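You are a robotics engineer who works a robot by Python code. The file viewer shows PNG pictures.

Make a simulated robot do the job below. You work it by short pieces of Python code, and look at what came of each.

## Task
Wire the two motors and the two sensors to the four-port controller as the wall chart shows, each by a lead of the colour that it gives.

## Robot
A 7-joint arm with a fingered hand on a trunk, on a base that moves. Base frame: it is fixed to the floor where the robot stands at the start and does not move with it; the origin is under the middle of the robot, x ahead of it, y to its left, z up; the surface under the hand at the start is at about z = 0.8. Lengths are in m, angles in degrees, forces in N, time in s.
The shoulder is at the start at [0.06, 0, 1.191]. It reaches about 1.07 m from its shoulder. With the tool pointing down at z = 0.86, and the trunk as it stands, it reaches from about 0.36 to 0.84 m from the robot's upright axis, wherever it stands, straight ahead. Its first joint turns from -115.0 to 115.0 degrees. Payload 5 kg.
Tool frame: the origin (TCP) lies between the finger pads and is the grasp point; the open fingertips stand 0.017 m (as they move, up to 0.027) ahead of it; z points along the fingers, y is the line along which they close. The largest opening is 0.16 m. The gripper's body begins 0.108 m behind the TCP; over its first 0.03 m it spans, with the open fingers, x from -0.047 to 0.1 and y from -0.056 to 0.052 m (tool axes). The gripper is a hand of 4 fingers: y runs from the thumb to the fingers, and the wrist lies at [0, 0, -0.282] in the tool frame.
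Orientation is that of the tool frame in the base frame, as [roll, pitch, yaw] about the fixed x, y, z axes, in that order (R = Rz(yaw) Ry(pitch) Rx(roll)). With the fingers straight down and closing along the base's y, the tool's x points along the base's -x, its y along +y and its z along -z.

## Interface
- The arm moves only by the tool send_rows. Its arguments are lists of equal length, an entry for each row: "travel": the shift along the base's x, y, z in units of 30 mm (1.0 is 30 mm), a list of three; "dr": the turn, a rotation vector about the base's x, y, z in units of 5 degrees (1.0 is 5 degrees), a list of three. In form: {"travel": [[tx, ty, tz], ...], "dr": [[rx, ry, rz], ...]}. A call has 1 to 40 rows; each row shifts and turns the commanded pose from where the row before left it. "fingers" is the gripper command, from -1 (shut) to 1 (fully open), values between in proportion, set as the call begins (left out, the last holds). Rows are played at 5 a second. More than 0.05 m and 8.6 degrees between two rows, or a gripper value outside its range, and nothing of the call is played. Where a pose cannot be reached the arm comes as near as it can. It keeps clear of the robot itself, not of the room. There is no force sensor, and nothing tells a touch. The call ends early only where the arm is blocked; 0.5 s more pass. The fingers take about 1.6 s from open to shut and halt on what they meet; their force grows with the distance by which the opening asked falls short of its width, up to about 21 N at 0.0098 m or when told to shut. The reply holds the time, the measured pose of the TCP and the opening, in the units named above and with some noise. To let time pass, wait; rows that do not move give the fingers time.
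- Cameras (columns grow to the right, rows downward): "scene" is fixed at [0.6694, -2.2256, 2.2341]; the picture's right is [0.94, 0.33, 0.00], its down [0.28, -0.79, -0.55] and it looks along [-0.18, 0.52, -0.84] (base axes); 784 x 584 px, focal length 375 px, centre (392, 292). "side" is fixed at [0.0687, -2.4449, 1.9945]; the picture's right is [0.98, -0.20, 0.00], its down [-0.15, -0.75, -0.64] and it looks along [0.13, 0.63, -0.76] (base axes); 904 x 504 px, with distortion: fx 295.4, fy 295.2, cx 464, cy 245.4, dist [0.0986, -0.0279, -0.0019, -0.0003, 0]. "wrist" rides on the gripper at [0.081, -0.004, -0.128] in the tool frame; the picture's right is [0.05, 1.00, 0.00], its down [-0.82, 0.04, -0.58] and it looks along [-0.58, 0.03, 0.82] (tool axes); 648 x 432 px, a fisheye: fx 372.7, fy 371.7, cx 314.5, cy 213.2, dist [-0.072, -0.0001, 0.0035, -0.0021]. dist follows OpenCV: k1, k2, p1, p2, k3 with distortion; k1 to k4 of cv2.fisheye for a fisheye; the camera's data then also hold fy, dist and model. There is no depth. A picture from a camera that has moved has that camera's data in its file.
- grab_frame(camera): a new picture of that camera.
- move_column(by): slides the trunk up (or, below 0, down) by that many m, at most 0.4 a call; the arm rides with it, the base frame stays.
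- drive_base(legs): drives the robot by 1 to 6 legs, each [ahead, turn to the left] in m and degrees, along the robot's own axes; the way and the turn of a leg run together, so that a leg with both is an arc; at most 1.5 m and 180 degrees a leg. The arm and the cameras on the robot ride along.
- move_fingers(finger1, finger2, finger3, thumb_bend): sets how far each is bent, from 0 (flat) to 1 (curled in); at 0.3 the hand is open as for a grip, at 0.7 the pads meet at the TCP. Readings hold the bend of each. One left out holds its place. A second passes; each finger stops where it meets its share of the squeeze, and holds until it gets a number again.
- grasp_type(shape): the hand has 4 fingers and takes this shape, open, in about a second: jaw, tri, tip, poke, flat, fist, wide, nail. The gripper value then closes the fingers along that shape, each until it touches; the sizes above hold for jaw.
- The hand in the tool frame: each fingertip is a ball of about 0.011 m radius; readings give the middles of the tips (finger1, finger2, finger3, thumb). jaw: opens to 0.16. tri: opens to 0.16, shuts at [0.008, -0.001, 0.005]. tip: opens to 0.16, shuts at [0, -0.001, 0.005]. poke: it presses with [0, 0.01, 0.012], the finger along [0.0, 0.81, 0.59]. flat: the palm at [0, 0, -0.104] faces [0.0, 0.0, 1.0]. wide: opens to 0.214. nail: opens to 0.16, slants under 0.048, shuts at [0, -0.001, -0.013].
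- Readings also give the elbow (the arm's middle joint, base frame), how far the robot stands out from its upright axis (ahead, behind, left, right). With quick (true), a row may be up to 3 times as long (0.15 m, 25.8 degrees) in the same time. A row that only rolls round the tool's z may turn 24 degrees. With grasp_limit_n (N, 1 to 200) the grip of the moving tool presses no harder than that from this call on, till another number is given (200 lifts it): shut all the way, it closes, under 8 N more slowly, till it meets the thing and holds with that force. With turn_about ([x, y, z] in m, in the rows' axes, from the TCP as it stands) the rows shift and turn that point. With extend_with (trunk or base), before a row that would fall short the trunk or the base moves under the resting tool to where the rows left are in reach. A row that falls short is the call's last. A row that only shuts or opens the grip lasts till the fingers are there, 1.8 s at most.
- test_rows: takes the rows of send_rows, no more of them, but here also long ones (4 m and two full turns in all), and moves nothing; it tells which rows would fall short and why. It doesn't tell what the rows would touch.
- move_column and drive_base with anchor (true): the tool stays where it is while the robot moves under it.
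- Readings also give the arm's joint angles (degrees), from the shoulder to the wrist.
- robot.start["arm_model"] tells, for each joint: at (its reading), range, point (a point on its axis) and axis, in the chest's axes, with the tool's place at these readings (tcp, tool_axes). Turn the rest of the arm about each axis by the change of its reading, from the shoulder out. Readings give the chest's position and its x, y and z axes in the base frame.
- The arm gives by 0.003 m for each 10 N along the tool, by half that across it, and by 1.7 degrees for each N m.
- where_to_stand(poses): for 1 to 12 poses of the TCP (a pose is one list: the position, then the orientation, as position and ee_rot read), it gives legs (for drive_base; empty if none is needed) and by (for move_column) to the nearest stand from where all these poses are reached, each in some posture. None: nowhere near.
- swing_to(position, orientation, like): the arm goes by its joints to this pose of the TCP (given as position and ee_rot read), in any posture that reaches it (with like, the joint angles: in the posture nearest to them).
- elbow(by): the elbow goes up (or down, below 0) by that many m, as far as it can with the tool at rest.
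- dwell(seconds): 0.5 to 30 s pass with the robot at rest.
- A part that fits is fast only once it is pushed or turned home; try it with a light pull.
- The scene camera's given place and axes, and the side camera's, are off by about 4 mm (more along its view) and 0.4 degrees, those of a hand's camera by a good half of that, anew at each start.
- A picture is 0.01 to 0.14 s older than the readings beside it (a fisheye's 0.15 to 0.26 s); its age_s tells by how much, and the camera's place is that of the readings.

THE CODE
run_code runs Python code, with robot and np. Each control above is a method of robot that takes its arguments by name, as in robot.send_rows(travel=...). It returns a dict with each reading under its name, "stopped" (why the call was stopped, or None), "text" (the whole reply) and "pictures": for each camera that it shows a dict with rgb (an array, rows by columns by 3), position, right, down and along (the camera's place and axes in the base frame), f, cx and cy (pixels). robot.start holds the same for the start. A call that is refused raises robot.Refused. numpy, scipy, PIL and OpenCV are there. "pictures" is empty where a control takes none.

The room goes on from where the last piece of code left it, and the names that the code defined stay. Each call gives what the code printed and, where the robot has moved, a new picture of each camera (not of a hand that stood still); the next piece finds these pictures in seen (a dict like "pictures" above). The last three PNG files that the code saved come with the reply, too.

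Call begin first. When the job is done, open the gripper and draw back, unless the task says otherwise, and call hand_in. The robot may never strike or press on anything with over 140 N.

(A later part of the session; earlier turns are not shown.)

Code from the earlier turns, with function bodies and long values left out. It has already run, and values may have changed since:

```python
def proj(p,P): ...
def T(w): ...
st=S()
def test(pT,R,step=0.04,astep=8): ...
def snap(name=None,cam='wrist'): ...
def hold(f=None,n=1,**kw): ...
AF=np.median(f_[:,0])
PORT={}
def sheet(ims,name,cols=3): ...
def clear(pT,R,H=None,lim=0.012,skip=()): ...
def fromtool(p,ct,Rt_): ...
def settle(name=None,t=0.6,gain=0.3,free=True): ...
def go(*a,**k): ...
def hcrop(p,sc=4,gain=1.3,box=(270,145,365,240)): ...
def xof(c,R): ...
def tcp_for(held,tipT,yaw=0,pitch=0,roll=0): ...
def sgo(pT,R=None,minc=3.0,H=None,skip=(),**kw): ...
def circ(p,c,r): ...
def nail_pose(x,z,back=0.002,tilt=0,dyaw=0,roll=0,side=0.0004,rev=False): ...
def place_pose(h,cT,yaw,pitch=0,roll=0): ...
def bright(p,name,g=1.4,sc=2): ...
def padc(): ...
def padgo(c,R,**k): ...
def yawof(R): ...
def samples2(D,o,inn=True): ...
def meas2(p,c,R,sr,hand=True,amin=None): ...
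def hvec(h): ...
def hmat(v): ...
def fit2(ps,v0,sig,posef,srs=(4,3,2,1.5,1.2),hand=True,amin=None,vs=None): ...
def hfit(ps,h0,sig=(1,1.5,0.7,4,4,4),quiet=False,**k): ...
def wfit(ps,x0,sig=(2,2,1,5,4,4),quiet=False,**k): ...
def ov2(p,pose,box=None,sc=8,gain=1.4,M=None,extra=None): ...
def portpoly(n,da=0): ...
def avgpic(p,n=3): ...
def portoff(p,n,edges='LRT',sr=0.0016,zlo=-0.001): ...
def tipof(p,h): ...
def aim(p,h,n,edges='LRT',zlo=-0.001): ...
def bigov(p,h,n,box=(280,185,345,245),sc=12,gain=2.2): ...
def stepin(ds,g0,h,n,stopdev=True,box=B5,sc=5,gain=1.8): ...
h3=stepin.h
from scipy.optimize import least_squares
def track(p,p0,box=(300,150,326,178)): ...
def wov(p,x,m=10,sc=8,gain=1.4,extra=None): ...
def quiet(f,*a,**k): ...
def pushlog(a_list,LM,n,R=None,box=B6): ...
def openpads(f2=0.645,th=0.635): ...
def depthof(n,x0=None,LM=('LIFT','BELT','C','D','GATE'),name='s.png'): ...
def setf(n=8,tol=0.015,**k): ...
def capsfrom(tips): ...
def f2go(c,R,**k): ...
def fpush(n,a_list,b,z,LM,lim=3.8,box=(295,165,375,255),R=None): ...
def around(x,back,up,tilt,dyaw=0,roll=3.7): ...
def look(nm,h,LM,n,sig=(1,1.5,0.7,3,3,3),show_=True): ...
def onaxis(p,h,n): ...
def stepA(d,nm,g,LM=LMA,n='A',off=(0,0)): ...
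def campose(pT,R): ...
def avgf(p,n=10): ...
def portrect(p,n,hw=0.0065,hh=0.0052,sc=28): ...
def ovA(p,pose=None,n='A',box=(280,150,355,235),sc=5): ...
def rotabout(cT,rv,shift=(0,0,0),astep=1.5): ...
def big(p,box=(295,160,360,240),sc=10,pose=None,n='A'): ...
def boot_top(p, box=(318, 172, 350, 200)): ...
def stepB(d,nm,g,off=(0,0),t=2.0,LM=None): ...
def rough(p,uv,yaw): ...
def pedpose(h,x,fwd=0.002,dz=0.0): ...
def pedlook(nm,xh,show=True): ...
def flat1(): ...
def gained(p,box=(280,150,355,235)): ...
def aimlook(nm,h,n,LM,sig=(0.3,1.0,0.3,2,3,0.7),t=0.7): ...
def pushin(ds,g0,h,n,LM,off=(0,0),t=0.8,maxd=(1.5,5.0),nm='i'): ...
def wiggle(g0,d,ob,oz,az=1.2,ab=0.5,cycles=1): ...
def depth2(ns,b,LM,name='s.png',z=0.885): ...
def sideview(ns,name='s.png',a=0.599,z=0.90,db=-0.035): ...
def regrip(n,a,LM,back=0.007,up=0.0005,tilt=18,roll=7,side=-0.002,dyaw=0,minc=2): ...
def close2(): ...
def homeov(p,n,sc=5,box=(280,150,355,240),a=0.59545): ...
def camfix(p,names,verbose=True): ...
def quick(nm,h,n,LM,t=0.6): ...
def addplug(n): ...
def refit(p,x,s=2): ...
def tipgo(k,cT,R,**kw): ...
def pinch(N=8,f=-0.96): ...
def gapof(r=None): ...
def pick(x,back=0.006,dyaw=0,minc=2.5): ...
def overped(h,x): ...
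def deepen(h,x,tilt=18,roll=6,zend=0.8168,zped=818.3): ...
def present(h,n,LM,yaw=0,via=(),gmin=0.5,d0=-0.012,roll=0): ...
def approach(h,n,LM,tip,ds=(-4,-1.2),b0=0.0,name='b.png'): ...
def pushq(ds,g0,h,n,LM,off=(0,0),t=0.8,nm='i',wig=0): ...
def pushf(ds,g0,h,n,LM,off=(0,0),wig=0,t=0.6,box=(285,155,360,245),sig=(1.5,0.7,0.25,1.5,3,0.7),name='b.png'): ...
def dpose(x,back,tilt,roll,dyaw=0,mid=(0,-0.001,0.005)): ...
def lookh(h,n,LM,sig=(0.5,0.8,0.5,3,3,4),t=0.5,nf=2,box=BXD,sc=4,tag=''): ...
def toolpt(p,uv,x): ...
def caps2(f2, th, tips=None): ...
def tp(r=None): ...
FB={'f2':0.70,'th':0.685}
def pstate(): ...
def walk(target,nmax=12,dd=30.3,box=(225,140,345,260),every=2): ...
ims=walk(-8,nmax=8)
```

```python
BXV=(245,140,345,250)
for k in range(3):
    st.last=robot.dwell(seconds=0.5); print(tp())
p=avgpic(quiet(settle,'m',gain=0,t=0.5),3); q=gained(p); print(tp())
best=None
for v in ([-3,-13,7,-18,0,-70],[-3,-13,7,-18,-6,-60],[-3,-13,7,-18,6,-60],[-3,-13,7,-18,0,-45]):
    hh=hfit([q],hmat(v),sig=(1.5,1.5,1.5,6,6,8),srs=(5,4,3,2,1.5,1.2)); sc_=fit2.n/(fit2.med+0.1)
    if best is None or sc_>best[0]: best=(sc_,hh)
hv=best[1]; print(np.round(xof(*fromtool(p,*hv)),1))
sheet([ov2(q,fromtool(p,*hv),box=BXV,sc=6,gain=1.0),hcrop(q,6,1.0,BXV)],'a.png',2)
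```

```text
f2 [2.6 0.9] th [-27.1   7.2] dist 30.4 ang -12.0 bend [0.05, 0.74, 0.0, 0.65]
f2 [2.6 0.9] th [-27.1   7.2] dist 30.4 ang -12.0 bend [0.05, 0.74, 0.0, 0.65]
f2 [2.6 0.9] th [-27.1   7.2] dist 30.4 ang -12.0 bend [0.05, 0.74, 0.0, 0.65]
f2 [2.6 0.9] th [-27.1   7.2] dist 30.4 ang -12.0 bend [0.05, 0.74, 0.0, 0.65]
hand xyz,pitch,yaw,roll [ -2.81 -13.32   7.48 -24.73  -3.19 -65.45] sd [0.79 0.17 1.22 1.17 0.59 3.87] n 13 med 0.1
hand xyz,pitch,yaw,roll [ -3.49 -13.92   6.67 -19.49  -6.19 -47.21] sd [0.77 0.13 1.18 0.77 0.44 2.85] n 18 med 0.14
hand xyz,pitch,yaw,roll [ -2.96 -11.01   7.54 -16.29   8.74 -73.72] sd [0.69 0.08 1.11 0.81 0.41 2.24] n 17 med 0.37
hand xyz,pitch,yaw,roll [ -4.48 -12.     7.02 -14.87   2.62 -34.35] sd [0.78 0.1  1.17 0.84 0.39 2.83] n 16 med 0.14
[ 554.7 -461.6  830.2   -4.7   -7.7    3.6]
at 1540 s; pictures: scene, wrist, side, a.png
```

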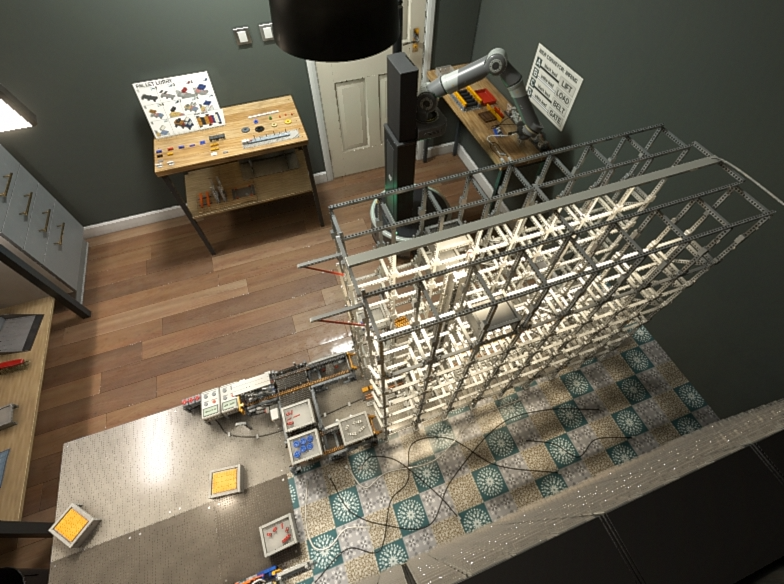

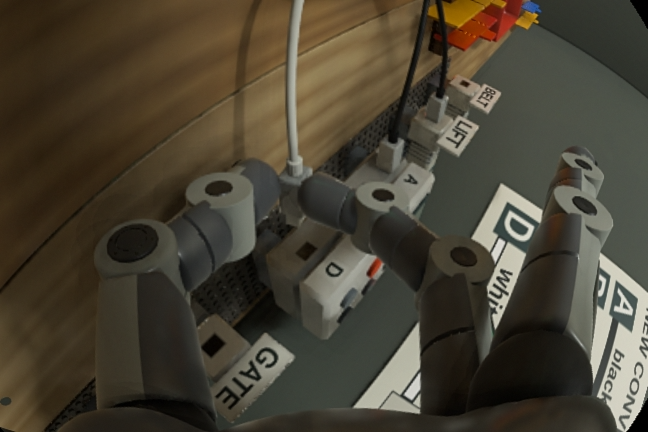

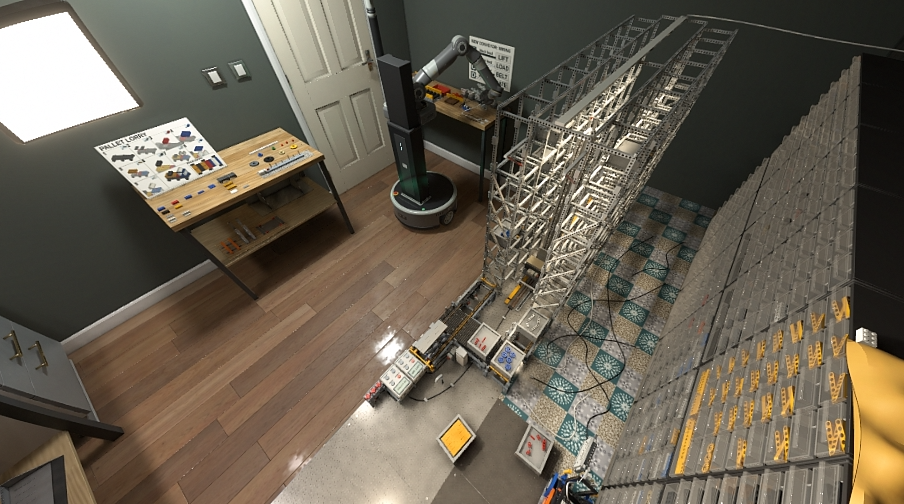

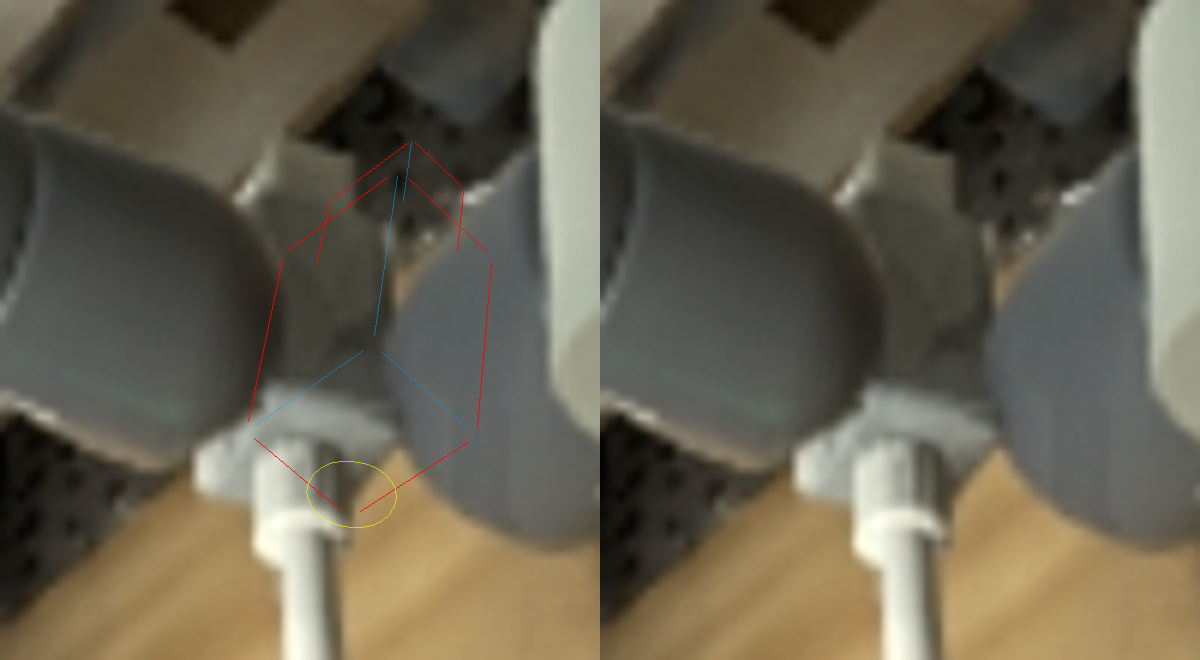

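```python
def pnp(p,box,sc,pairs,v0,sig=(3,3,1.5,10,10,10)):
    P=np.array([a for a,b in pairs])/1000; uv=np.array([[box[2]-b[0]/sc-0.5,box[3]-b[1]/sc-0.5] for a,b in pairs])
    def f(v):
        c,R=fromtool(p,*hmat(v)); return np.r_[((proj(p,c+P@R.T)-uv)/0.7).ravel(),(v-np.array(v0))/np.array(sig)]
    s=least_squares(f,np.array(v0,float)); print('pnp',np.round(s.x,1),'res',np.round(f(s.x)[:-6]*0.7,1)); return hmat(s.x)
L2,W2_,H2,ln,w2,h2=10.85,6.4,5.54,8.1,4.65,3.1
pairs=[((L2+ln,-w2,h2),(280,143)),((L2+ln,-w2,-h2),(355,158)),((-L2,-W2_,H2),(268,388)),((-L2,-W2_,-H2),(398,425)),((L2,-W2_,-H2),(388,235)),((-L2,W2_,H2),(193,470)),((-L2-6,0,0),(300,535))]
hh=pnp(p,BXV,6,pairs,[-3,-10,7,-18,0,-70])
hv=hfit([q],hh,sig=(1,1,1,3,3,4),srs=(2,1.5,1.2)); print(np.round(xof(*fromtool(p,*hv)),1))
def padsin(h,tips=None):
    t=np.array(st.last['fingertips'] if tips is None else tips); return [np.round(h[1].T@(t[k]-h[0])*1000,1) for k in (1,3)]
print('pads in plug frame',padsin(hh),padsin(hv))
sheet([ov2(q,fromtool(p,*hh),box=BXV,sc=6,gain=1.0),ov2(q,fromtool(p,*hv),box=BXV,sc=6,gain=1.0)],'b.png',2)
```

```text
pnp [ -5.   -8.1  11.4 -13.3   1.8 -63.7] res [-0.4  1.2  0.7 -0.9 -0.1  1.3 -1.6 -1.1 -0.9  1.4  1.5 -3.3  0.7  1.7]
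hand xyz,pitch,yaw,roll [ -4.75  -8.31  11.11 -10.19   2.19 -62.3 ] sd [0.48 0.07 0.74 0.62 0.31 1.68] n 26 med 0.28
[ 557.6 -455.2  832.1   -6.6    4.6  -11.2]
pads in plug frame [array([-6.9, -3.3, 13.8]), array([ -6.6, -10.9, -15.6])] [array([-6.1, -3. , 14.2]), array([ -6.3, -11.3, -15.1])]
at 1540 s; pictures: b.png
```

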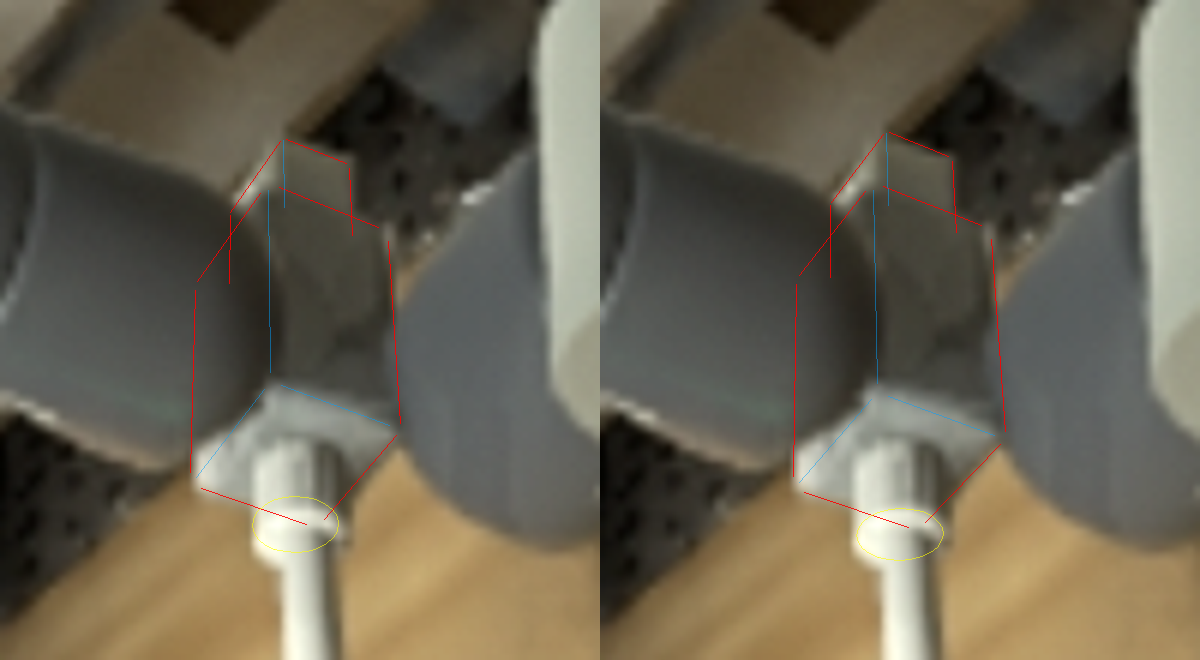

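```python
print('IP',toolpt(p,(220,189),0.014),'MCP',toolpt(p,(133,243),0.0155),'DIP',toolpt(p,(384,195),0.0115),'PIP',toolpt(p,(464,257),0.0125))
def capsnow(p,uvs):
    t=np.array(st.last['fingertips']); J=[toolpt(p,uv,x)[1:]/1000 for uv,x in zip(uvs,(0.014,0.0155,0.0115,0.0125))]
    return caps2([t[1,1:],J[2],J[3]],[t[3,1:],J[0],J[1]])
HV=capsnow(p,[(220,189),(133,243),(384,195),(464,257)])
for d in (-0.012,0.004,0.008):
    g,R=tcp_for(hv,PORT['B']+[d,0,0]); print(d,np.round(g,4),clear(g,R,HV,lim=0.02))
print(np.round(T(R@np.eye(3)[2]),2),np.round(T(R@np.eye(3)[1]),2)); print(test(g,R)[:200])
```

```text
IP [ 14.  -34.5 -19.9] MCP [ 15.5 -55.2 -53.7] DIP [ 11.5  25.  -15.5] PIP [ 12.5  45.4 -50.7]
-0.012 [ 0.569  -0.4025  0.8491] {'th/table': 7.7, 'f2/plA': 19.0}
0.004 [ 0.585  -0.4025  0.8491] {'th/table': 7.7, 'th/plate': 16.5, 'f2/ctrl': 10.0, 'th/ctrl': 9.0, 'palm2/GATElab': 12.9, 'arm/GATElab': 19.6, 'palm/GATElab': 11.6, 'f2/plA': 14.8, 'f2/btA': 19.0}
0.008 [ 0.589  -0.4025  0.8491] {'th/table': 7.7, 'th/plate': 13.3, 'f2/ctrl': 6.0, 'th/ctrl': 5.0, 'th/buttons': 18.8, 'palm2/GATE': 18.1, 'palm2/GATElab': 9.0, 'arm/GATElab': 16.6, 'palm/GATElab': 9.7, 'palm2/GATEbody': 16.7, 'f2/plA': 14.8, 'f2/btA': 19.3}
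[ 0.18  0.87 -0.46] [0.04 0.46 0.88]
every row is in reach
fingertips at the last pose, as now bent (base frame): [[0.657, 0.084, 0.957], [0.71, 0.063, 0.851], [0.71, 0.112, 0.969], [0.715, 0.057, 0.821]]
at 1540 s; pictures: scene, wrist, side
```

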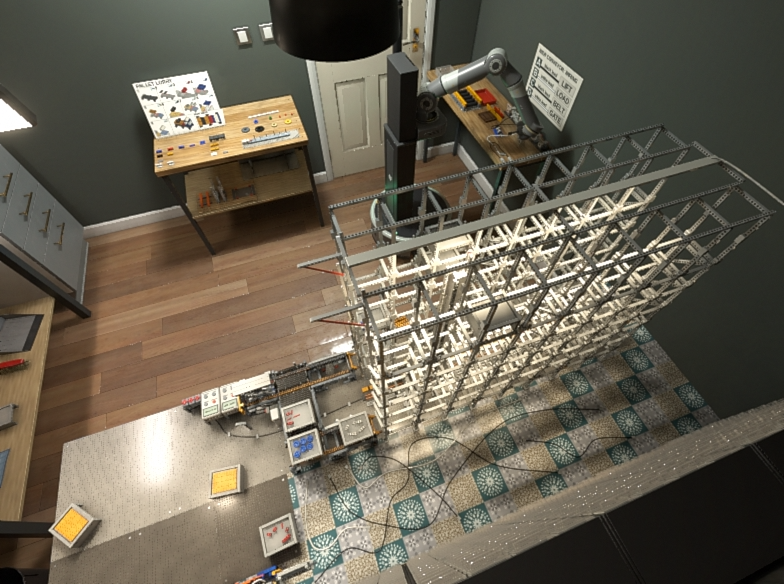

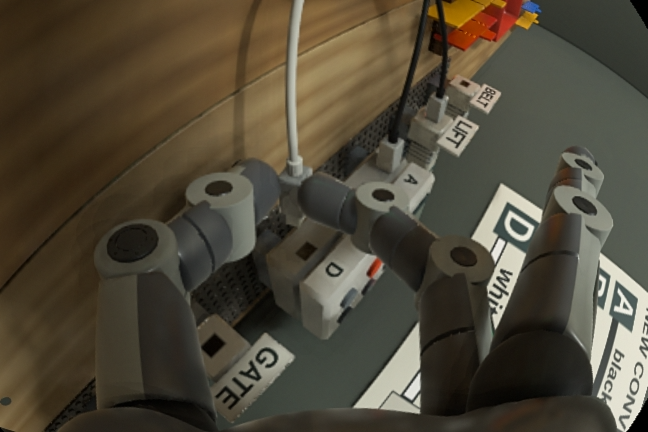

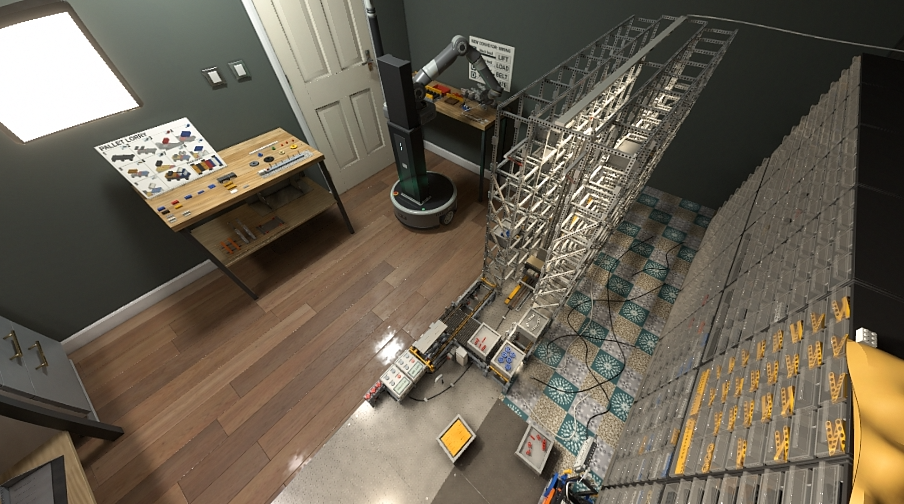

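```python
LMV=('B','C','D','GATE','BELT','LOAD')
g,R=tcp_for(hv,PORT['B']+[-0.014,0,0])
sgo(T(st.p)+[0,0,0.008],H=HV,step=0.004,minc=2)
sgo(g+[-0.006,0,0.003],R,H=HV,step=0.006,astep=2,minc=2); print(tp())
sgo(g,R,H=HV,step=0.003,minc=2); print(tp())
h2=lookh(hv,'B',LMV,sig=(0.7,0.7,0.7,2,2,3),nf=4,box=(245,130,365,260),sc=6,t=0.7)
sheet([lookh.im,hcrop(gained(lookh.p),6,1.0,(245,130,365,260))],'a.png',2); print(padsin(h2))
```

```text
clear {'th/table': 5.6}
f2 [2.6 0.9] th [-27.1   7.2] dist 30.4 ang -12.0 bend [0.05, 0.74, 0.0, 0.65]
clear {'th/table': 7.7}
f2 [2.6 0.9] th [-27.1   7.2] dist 30.4 ang -12.0 bend [0.05, 0.74, 0.0, 0.65]
 give [-1.1  0.5  0.5] tip [-15.4   1.8  -0.7] ypr [ 3.5 -2.6 -4. ] h [ -4.4  -8.6  11.3 -14.7   1.6 -66.7] gap 5.7 ['B', 'C', 'D', 'BELT']
[array([-6.6, -3.7, 14. ]), array([ -6. ,  -9.8, -15.8])]
at 1545 s; pictures: scene, wrist, side, a.png
```

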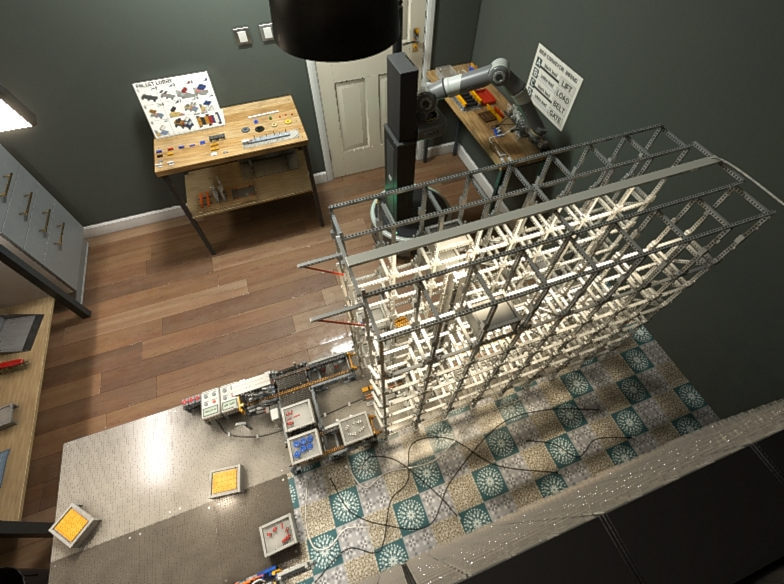

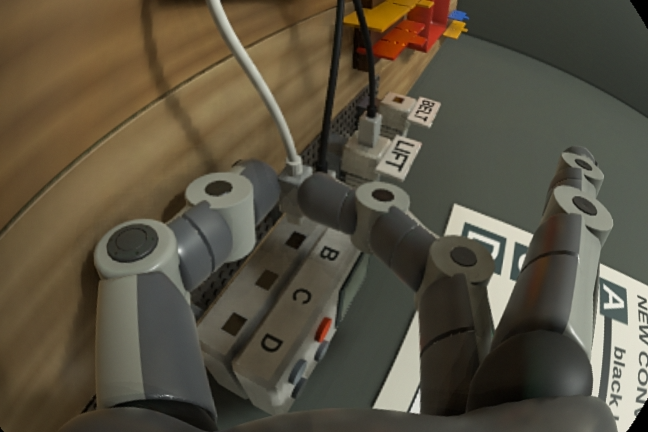

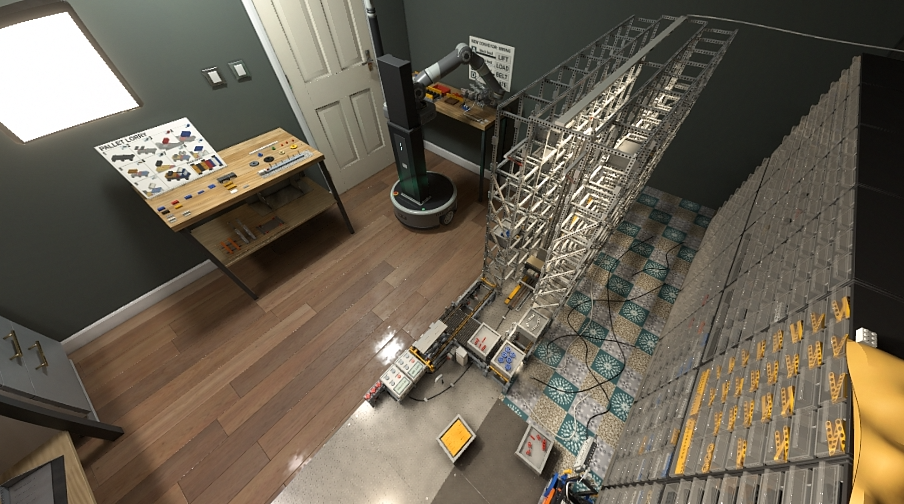

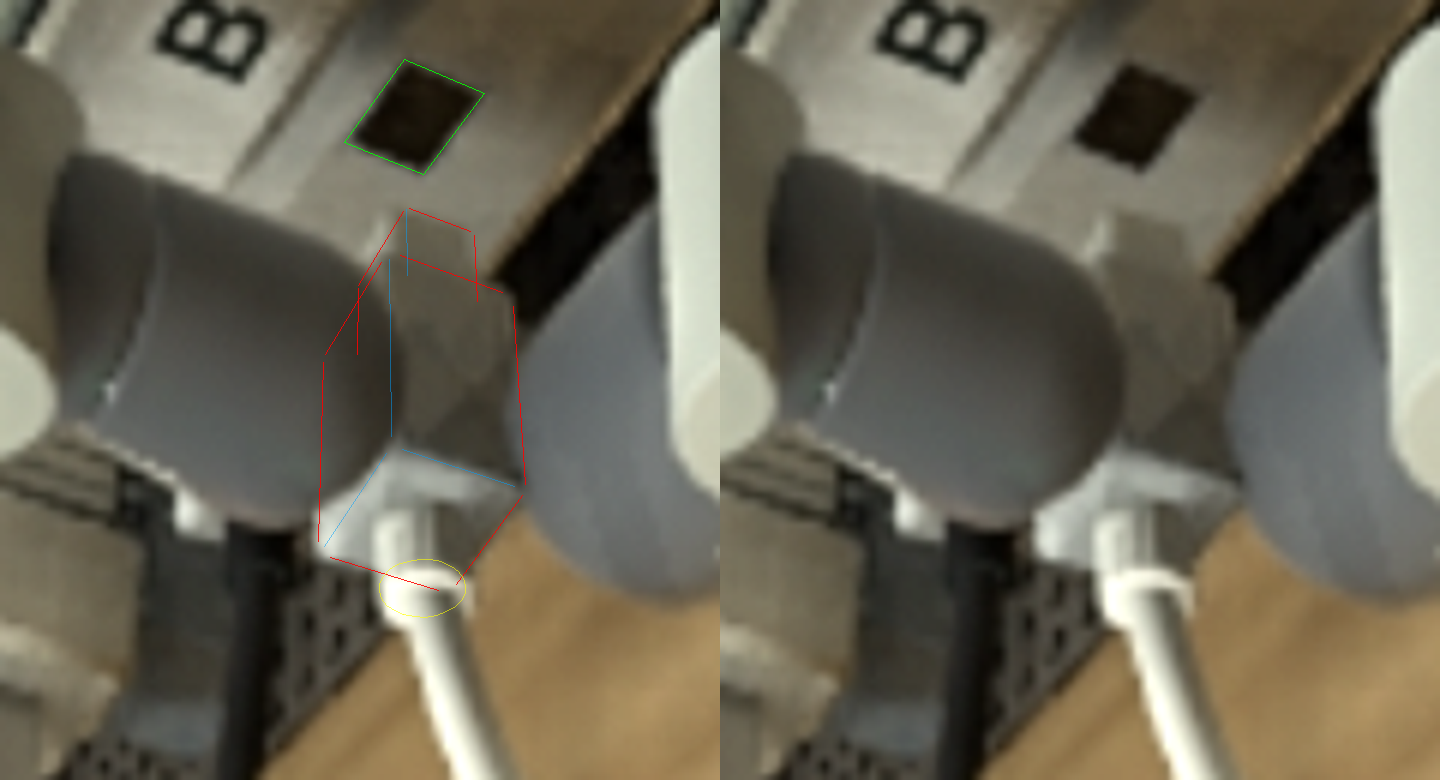

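```python
pa=p; pb=lookh.p
for v in (hvec(hv),hvec(h2),[-4.6,-8.2,11.2,-12,3,-64]):
    hh=hfit([gained(pa),gained(pb)],hmat(v),sig=(0.8,0.8,0.8,5,4,6),srs=(2.5,2,1.5,1.2,1.0))
print(padsin(hh))
bx=(265,155,325,235)
sheet([ov2(gained(pa),fromtool(pa,*hh),box=bx,sc=9,gain=1.0),ov2(gained(pb),fromtool(pb,*hh),box=bx,sc=9,gain=1.0),hcrop(gained(pb),9,1.2,bx)],'b.png',3)
```

```text
hand xyz,pitch,yaw,roll [ -4.7   -8.46  11.   -11.21   4.1  -65.4 ] sd [0.41 0.08 0.62 0.55 0.32 1.83] n 47 med 0.2
hand xyz,pitch,yaw,roll [ -4.43  -8.57  11.2  -15.5    0.99 -70.47] sd [0.4  0.08 0.61 0.53 0.31 1.92] n 52 med 0.15
hand xyz,pitch,yaw,roll [ -4.7   -8.48  11.   -11.28   4.05 -66.33] sd [0.41 0.08 0.62 0.55 0.33 2.12] n 45 med 0.19
[array([-5.8, -3.6, 14.2]), array([ -6.8,  -9.8, -15.5])]
at 1545 s; pictures: b.png
```

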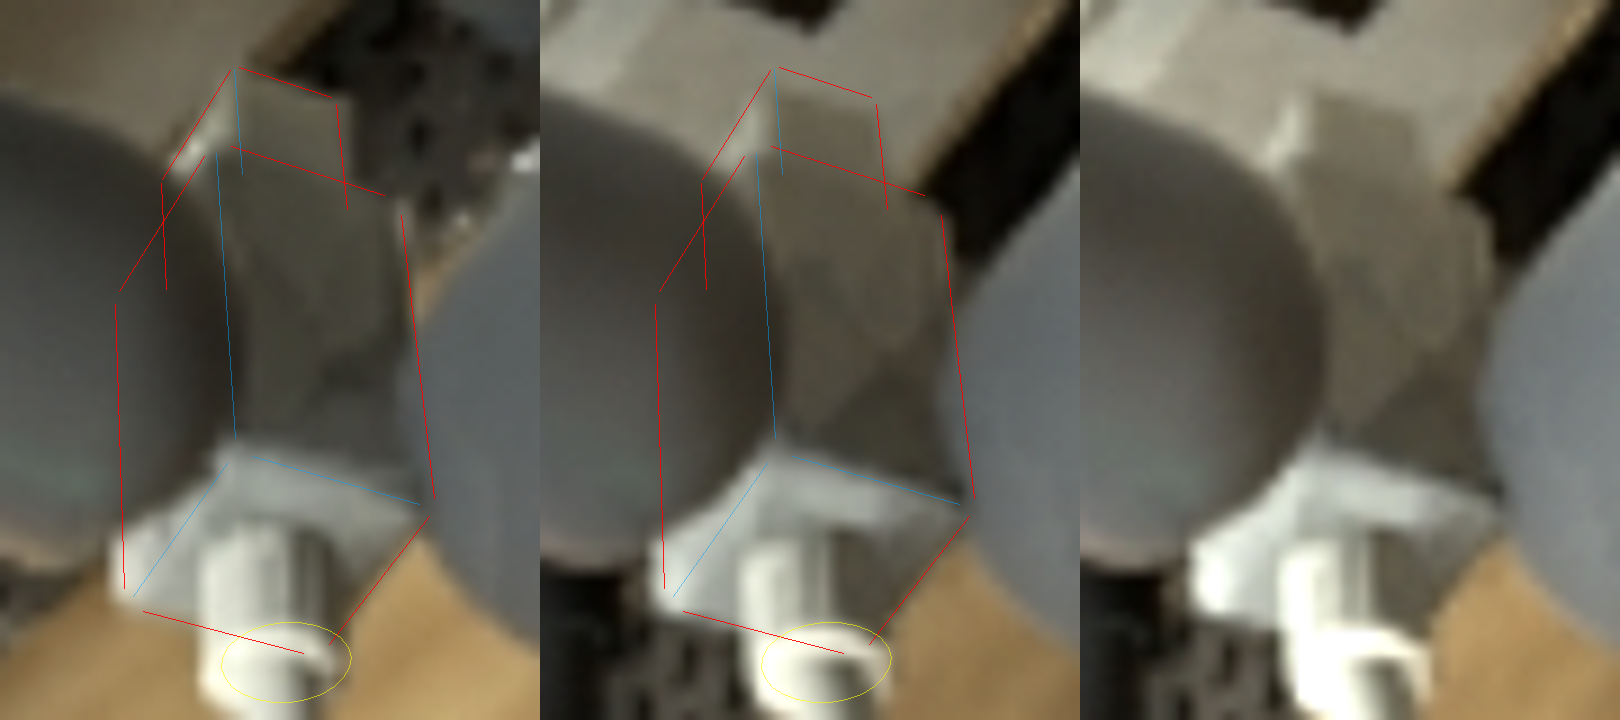

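```python
p=avgpic(quiet(settle,'m',gain=0,t=0.5),6); camfix(p,LMV); q=gained(p)
pairs=[((L2+ln,-w2,h2),(230,90)),((L2+ln,-w2,-h2),(334,122)),((-L2,-W2_,H2),(230,442)),((-L2,-W2_,-H2),(430,508)),((L2,-W2_,-H2),(410,207)),((-L2,W2_,H2),(108,608))]
hh=pnp(p,bx,9,pairs,[-4.5,-8.3,11.2,-14,1,-66],sig=(1,1,1,10,10,10))
h3=hfit([q],hh,sig=(0.8,0.8,0.8,4,4,5),srs=(1.5,1.2,1.0)); print(padsin(h3)); print(np.round(xof(*fromtool(p,*h3)),1),np.round((tipof(p,h3)-PORT['B'])*1000,1))
bx2=(265,145,325,235)
sheet([ov2(q,fromtool(p,*hh),box=bx2,sc=9,gain=1.0),ov2(q,fromtool(p,*h3),box=bx2,sc=9,gain=1.0),hcrop(q,9,1.0,bx2)],'a.png',3)
```

```text
cam shift [-0.39  0.01  0.57] true-cmd [-1.07  0.48  0.47] ['B', 'C', 'D', 'BELT']
Traceback (most recent call last):
  File "code246", line 2, in <module>
    pairs=[((L2+ln,-w2,h2),(230,90)),((L2+ln,-w2,-h2),(334,122)),((-L2,-W2_,H2),(230,442)),((-L2,-W2_,-H2),(430,508)),((L2,-W2_,-H2),(410,207)),((-L2,W2_,H2),(108,608))]
                                                 ^^^
TypeError: bad operand type for unary -: 'tuple'
at 1546 s; pictures: scene, wrist, side
```

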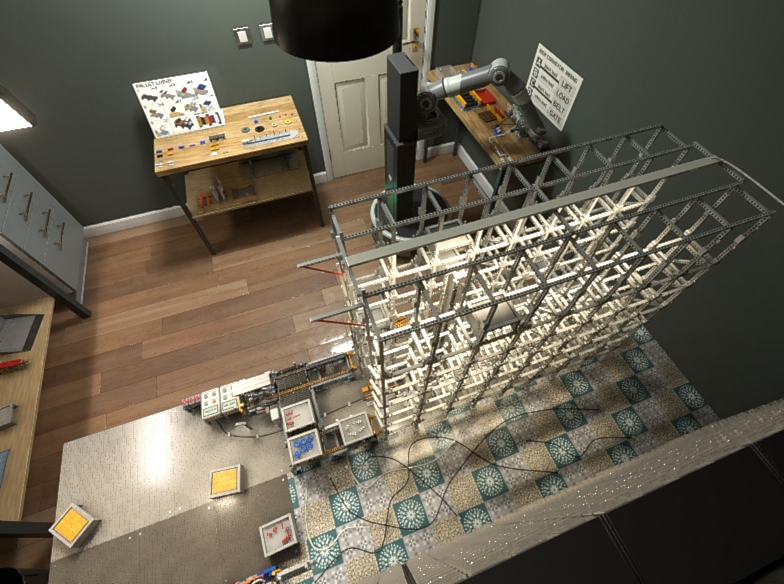

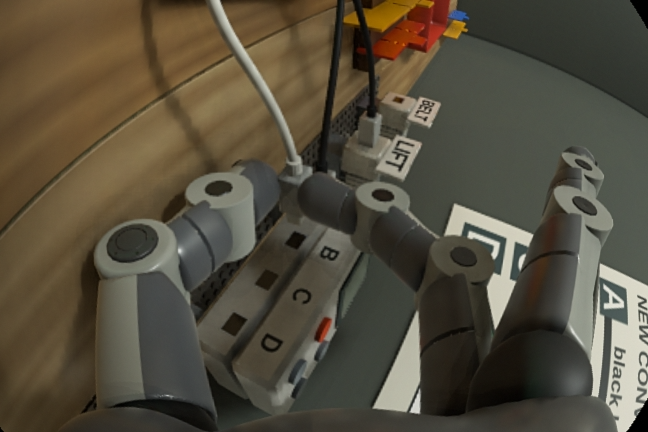

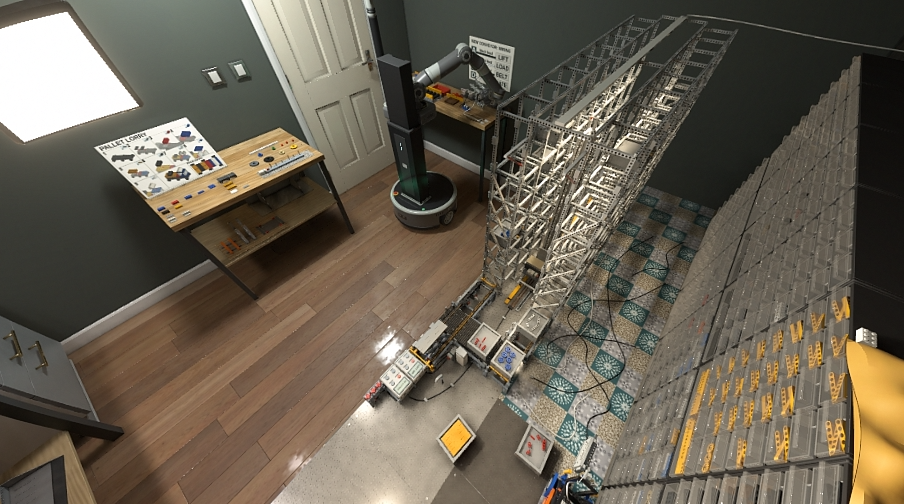

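```python
CN={'nT':(18.95,-4.65,3.1),'nB':(18.95,-4.65,-3.1),'rT':(-10.85,-6.4,5.54),'rB':(-10.85,-6.4,-5.54),'fB':(10.85,-6.4,-5.54),'fT':(10.85,-6.4,5.54),'rTL':(-10.85,6.4,5.54),'boot':(-16.85,0,0)}
pairs=[(CN[k],v) for k,v in dict(nT=(230,90),nB=(334,122),rT=(230,442),rB=(430,508),fB=(410,207),rTL=(108,608)).items()]
hh=pnp(p,bx,9,pairs,[-4.5,-8.3,11.2,-14,1,-66],sig=(1,1,1,10,10,10))
h3=hfit([q],hh,sig=(0.8,0.8,0.8,4,4,5),srs=(1.5,1.2,1.0)); print(padsin(h3)); print(np.round(xof(*fromtool(p,*h3)),1),np.round((tipof(p,h3)-PORT['B'])*1000,1))
bx2=(265,145,325,235)
sheet([ov2(q,fromtool(p,*hh),box=bx2,sc=9,gain=1.0),ov2(q,fromtool(p,*h3),box=bx2,sc=9,gain=1.0),hcrop(q,9,1.0,bx2)],'a.png',3)
```

```text
pnp [ -4.6  -8.2  11.6 -15.1   3.3 -65.7] res [-0.3  0.7 -0.3 -0.   0.5  0.4 -0.8 -0.   0.7 -0.5  0.1 -0.5]
hand xyz,pitch,yaw,roll [ -4.45  -8.61  11.31 -15.31   1.19 -70.08] sd [0.4  0.08 0.62 0.49 0.34 1.79] n 27 med 0.1
[array([-6.8, -4.5, 13.7]), array([ -6. ,  -8.8, -16.3])]
[ 572.  -397.   836.9    3.8   -3.2   -7.3] [-15.4   1.8  -1. ]
at 1546 s; pictures: a.png
```

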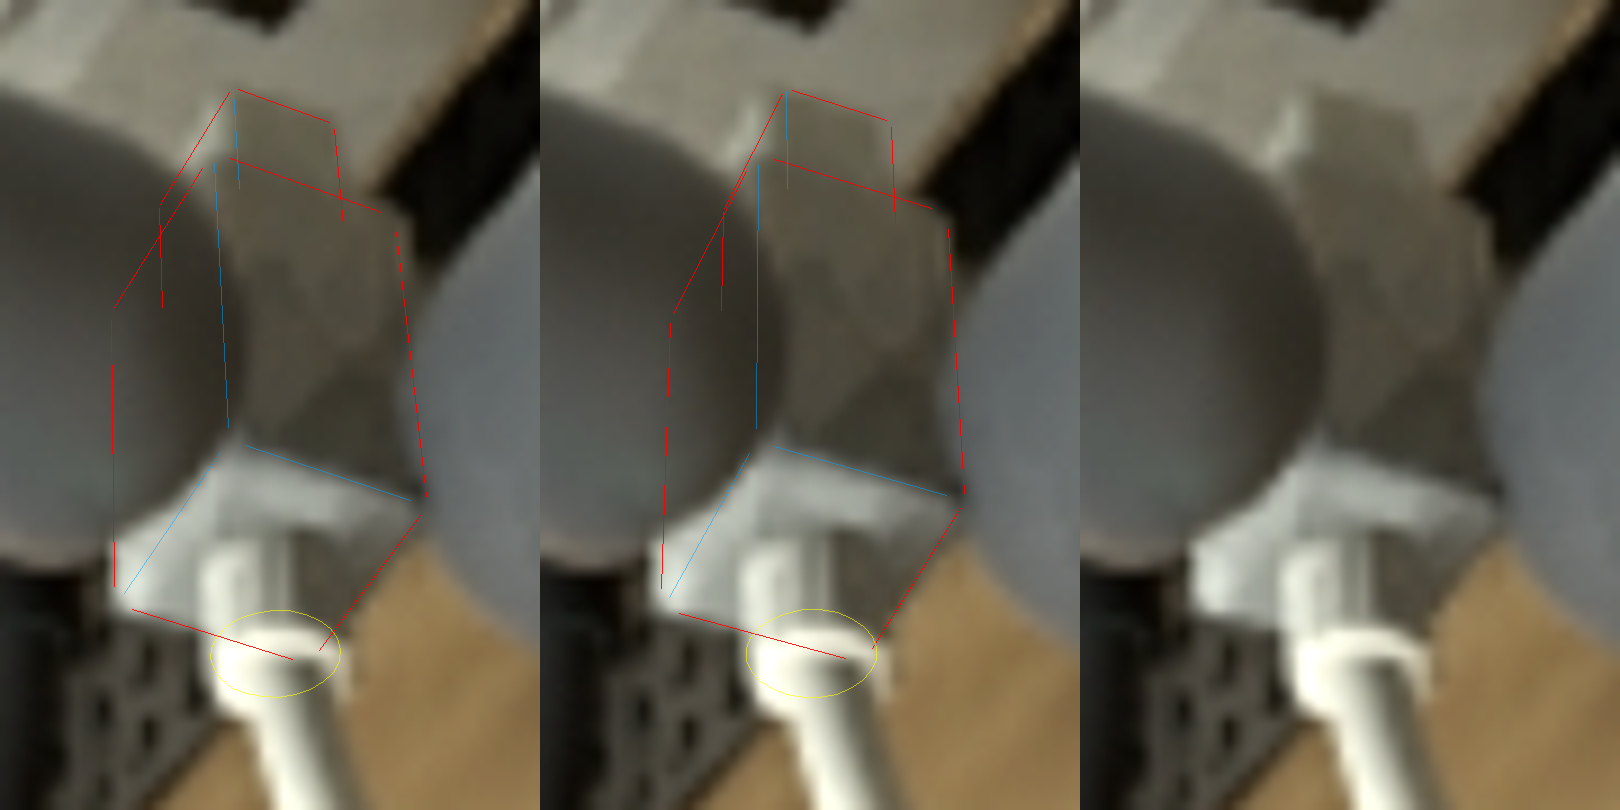

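```python
hv=hmat([-4.5,-8.35,11.4,-15,2.7,-67])
off=T(p['tcp']-st.p)
g,R=tcp_for(hv,PORT['B']+[-0.008,0,0]); print(clear(g+[0.016,0,0],R,HV,lim=0.012))
sgo(g-off,R,H=HV,step=0.002,astep=1.5,minc=2)
BXB=(262,150,332,240)
def lookv(h,n,LM,tag='',t=0.6,nf=3,fit=True,sc=7,sig=(0.7,0.5,0.5,3,1.5,1.5)):
    p=avgpic(quiet(settle,'lh',gain=0,t=t),nf); camfix(p,LM,False); q=gained(p); tip=(tipof(p,h)-PORT[n])*1000; p['tip']=tip; p['give']=T(p['tcp']-st.p)*1000
    s='%s give %s tip %s ypr %s'%(tag,np.round(p['give'],1),np.round(tip,1),np.round(xof(*fromtool(p,*h))[3:],1))
    if fit:
        lookv.h=hfit([q],h,sig=sig,amin=AF-0.001,srs=(2.5,2,1.5,1.2),quiet=True); s+=' | fit %s tip %s'%(np.round(hvec(lookv.h),1),np.round((tipof(p,lookv.h)-PORT[n])*1000,1))
    print(s,tp()[:48],camfix.used)
    lookv.im=ov2(q,fromtool(p,*h),box=BXB,sc=sc,gain=1.0,extra=[portpoly(n)]); lookv.raw=hcrop(q,sc,1.0,BXB); return p
p=lookv(hv,'B',LMV,'-8'); ims=[lookv.im]
go(T(st.p)+(np.array([-3,0,0])-p['tip'])/1000,step=0.0015)
p=lookv(hv,'B',LMV,'-3'); ims+=[lookv.im,lookv.raw]; sheet(ims,'b.png',3)
```

```text
{'th/table': 2.7, 'f2/ctrl': 6.5, 'th/ctrl': 5.3, 'palm/GATElab': 8.6}
clear {'th/table': 2.3}
-8 give [-0.4  0.3  0.5] tip [-7.4 -0.1  0. ] ypr [ 0.1 -0.   0.1] | fit [ -4.3  -8.3  11.3 -15.1   1.  -66.9] tip [-7.6 -0.3 -0.4] f2 [2.9 1. ] th [-27.1   7.2] dist 30.6 ang -11. ['B', 'C', 'D', 'BELT']
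-3 give [-0.8  1.   0.8] tip [-3.3  0.6  0.2] ypr [ 0.  -0.1  0.1] | fit [ -4.6  -7.9  11.2 -14.5   3.3 -66.8] tip [-3.2  0.5  0.9] f2 [2.7 0.1] th [-27.1   7.2] dist 30.6 ang -13. ['C', 'D', 'BELT']
at 1549 s; pictures: scene, wrist, side, b.png
```

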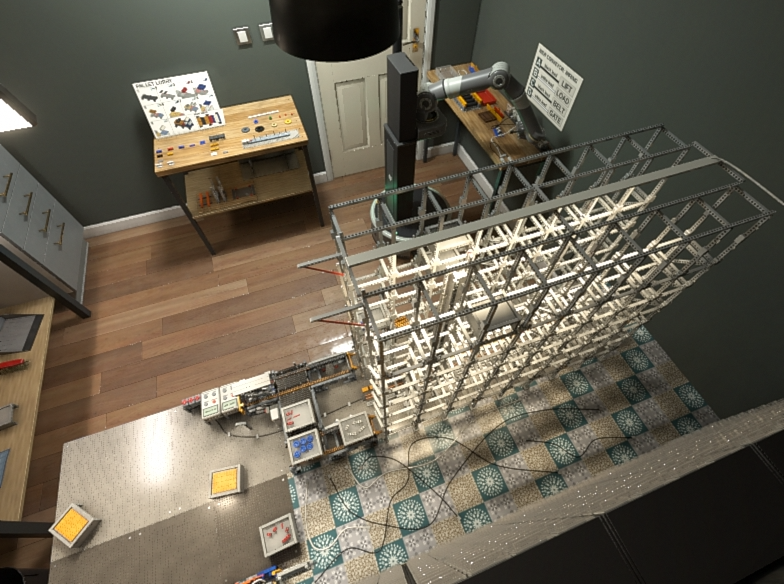

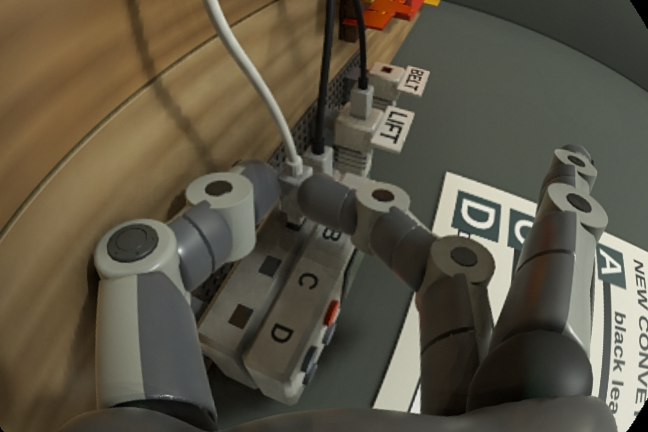

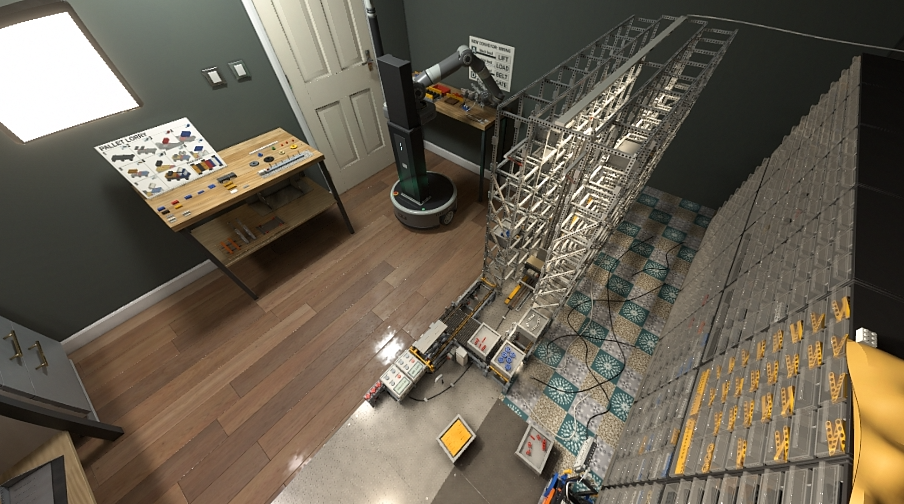

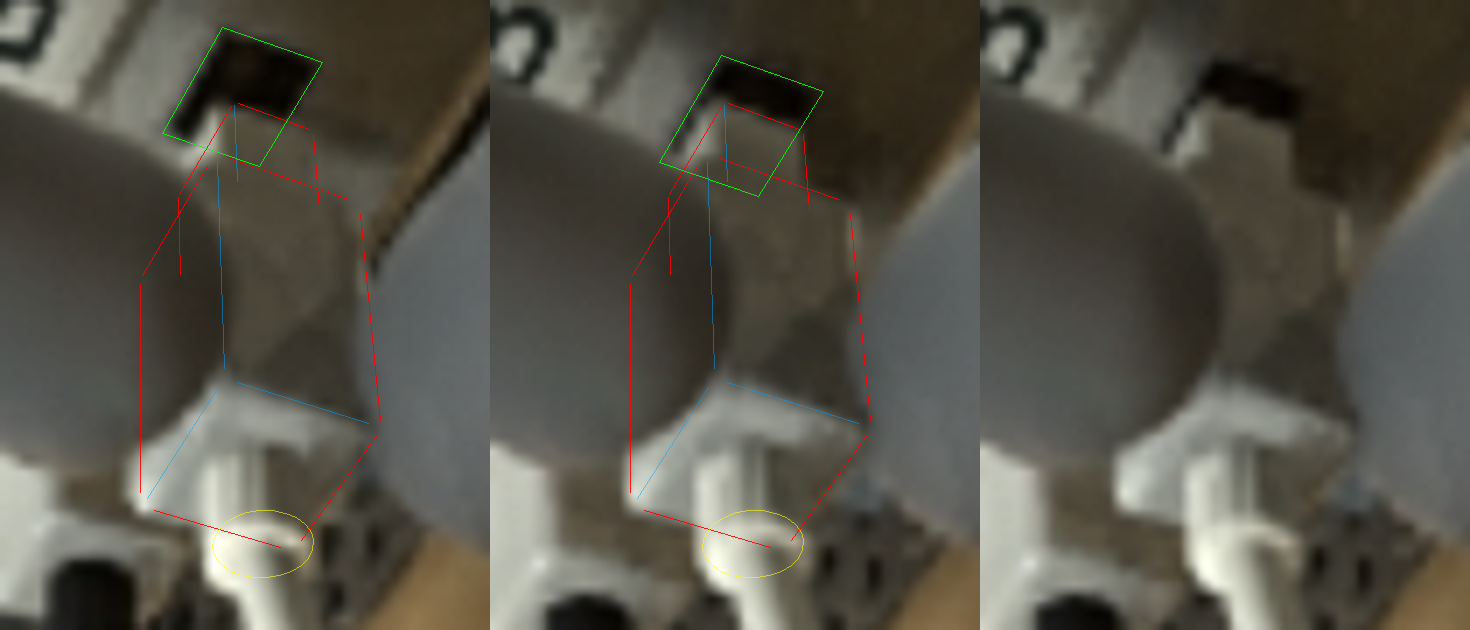

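```python
hv=hmat([-4.5,-7.9,11.3,-14.6,2.7,-65.5])
tip=(tipof(p,hv)-PORT['B'])*1000; print(tip)
gB=T(st.p)+(np.array([0,0,0])-tip)/1000; ims=[]
for d in (0,2,4):
    go(gB+np.array([d,0,0])/1000,step=0.0012); p=lookv(hv,'B',LMV,d,nf=2,t=0.5); ims.append(lookv.im)
sheet(ims,'a.png',3)
```

```text
[-3.34127771  0.58186506  0.73776964]
0 give [-0.5  0.4  0.8] tip [ 0.3 -0.7  0. ] ypr [-0.4  0.1  1.3] | fit [ -4.1  -8.1  11.3 -14.    3.  -66.1] tip [-0.1 -0.7  0. ] f2 [2.3 1.1] th [-27.1   7.2] dist 30.0 ang -11. ['C', 'D', 'BELT']
2 give [-0.9  0.1  0.7] tip [ 1.9 -0.9 -0.2] ypr [-0.3 -0.   1.2] | fit [ -3.9  -8.1  11.4 -15.2   3.1 -65.8] tip [ 1.3 -0.5 -0.4] f2 [2.3 1.1] th [-27.1   7.2] dist 30.0 ang -11. ['C', 'D', 'BELT']
4 give [-1.7  0.1  0.7] tip [ 3.1 -0.9 -0.2] ypr [-0.4 -0.1  1.2] | fit [ -4.   -8.4  11.5 -15.7   2.  -65.1] tip [ 2.6 -0.6 -1.1] f2 [2.3 1.1] th [-27.1   7.2] dist 30.0 ang -11. ['C', 'D', 'BELT']
at 1553 s; pictures: scene, wrist, side, a.png
```

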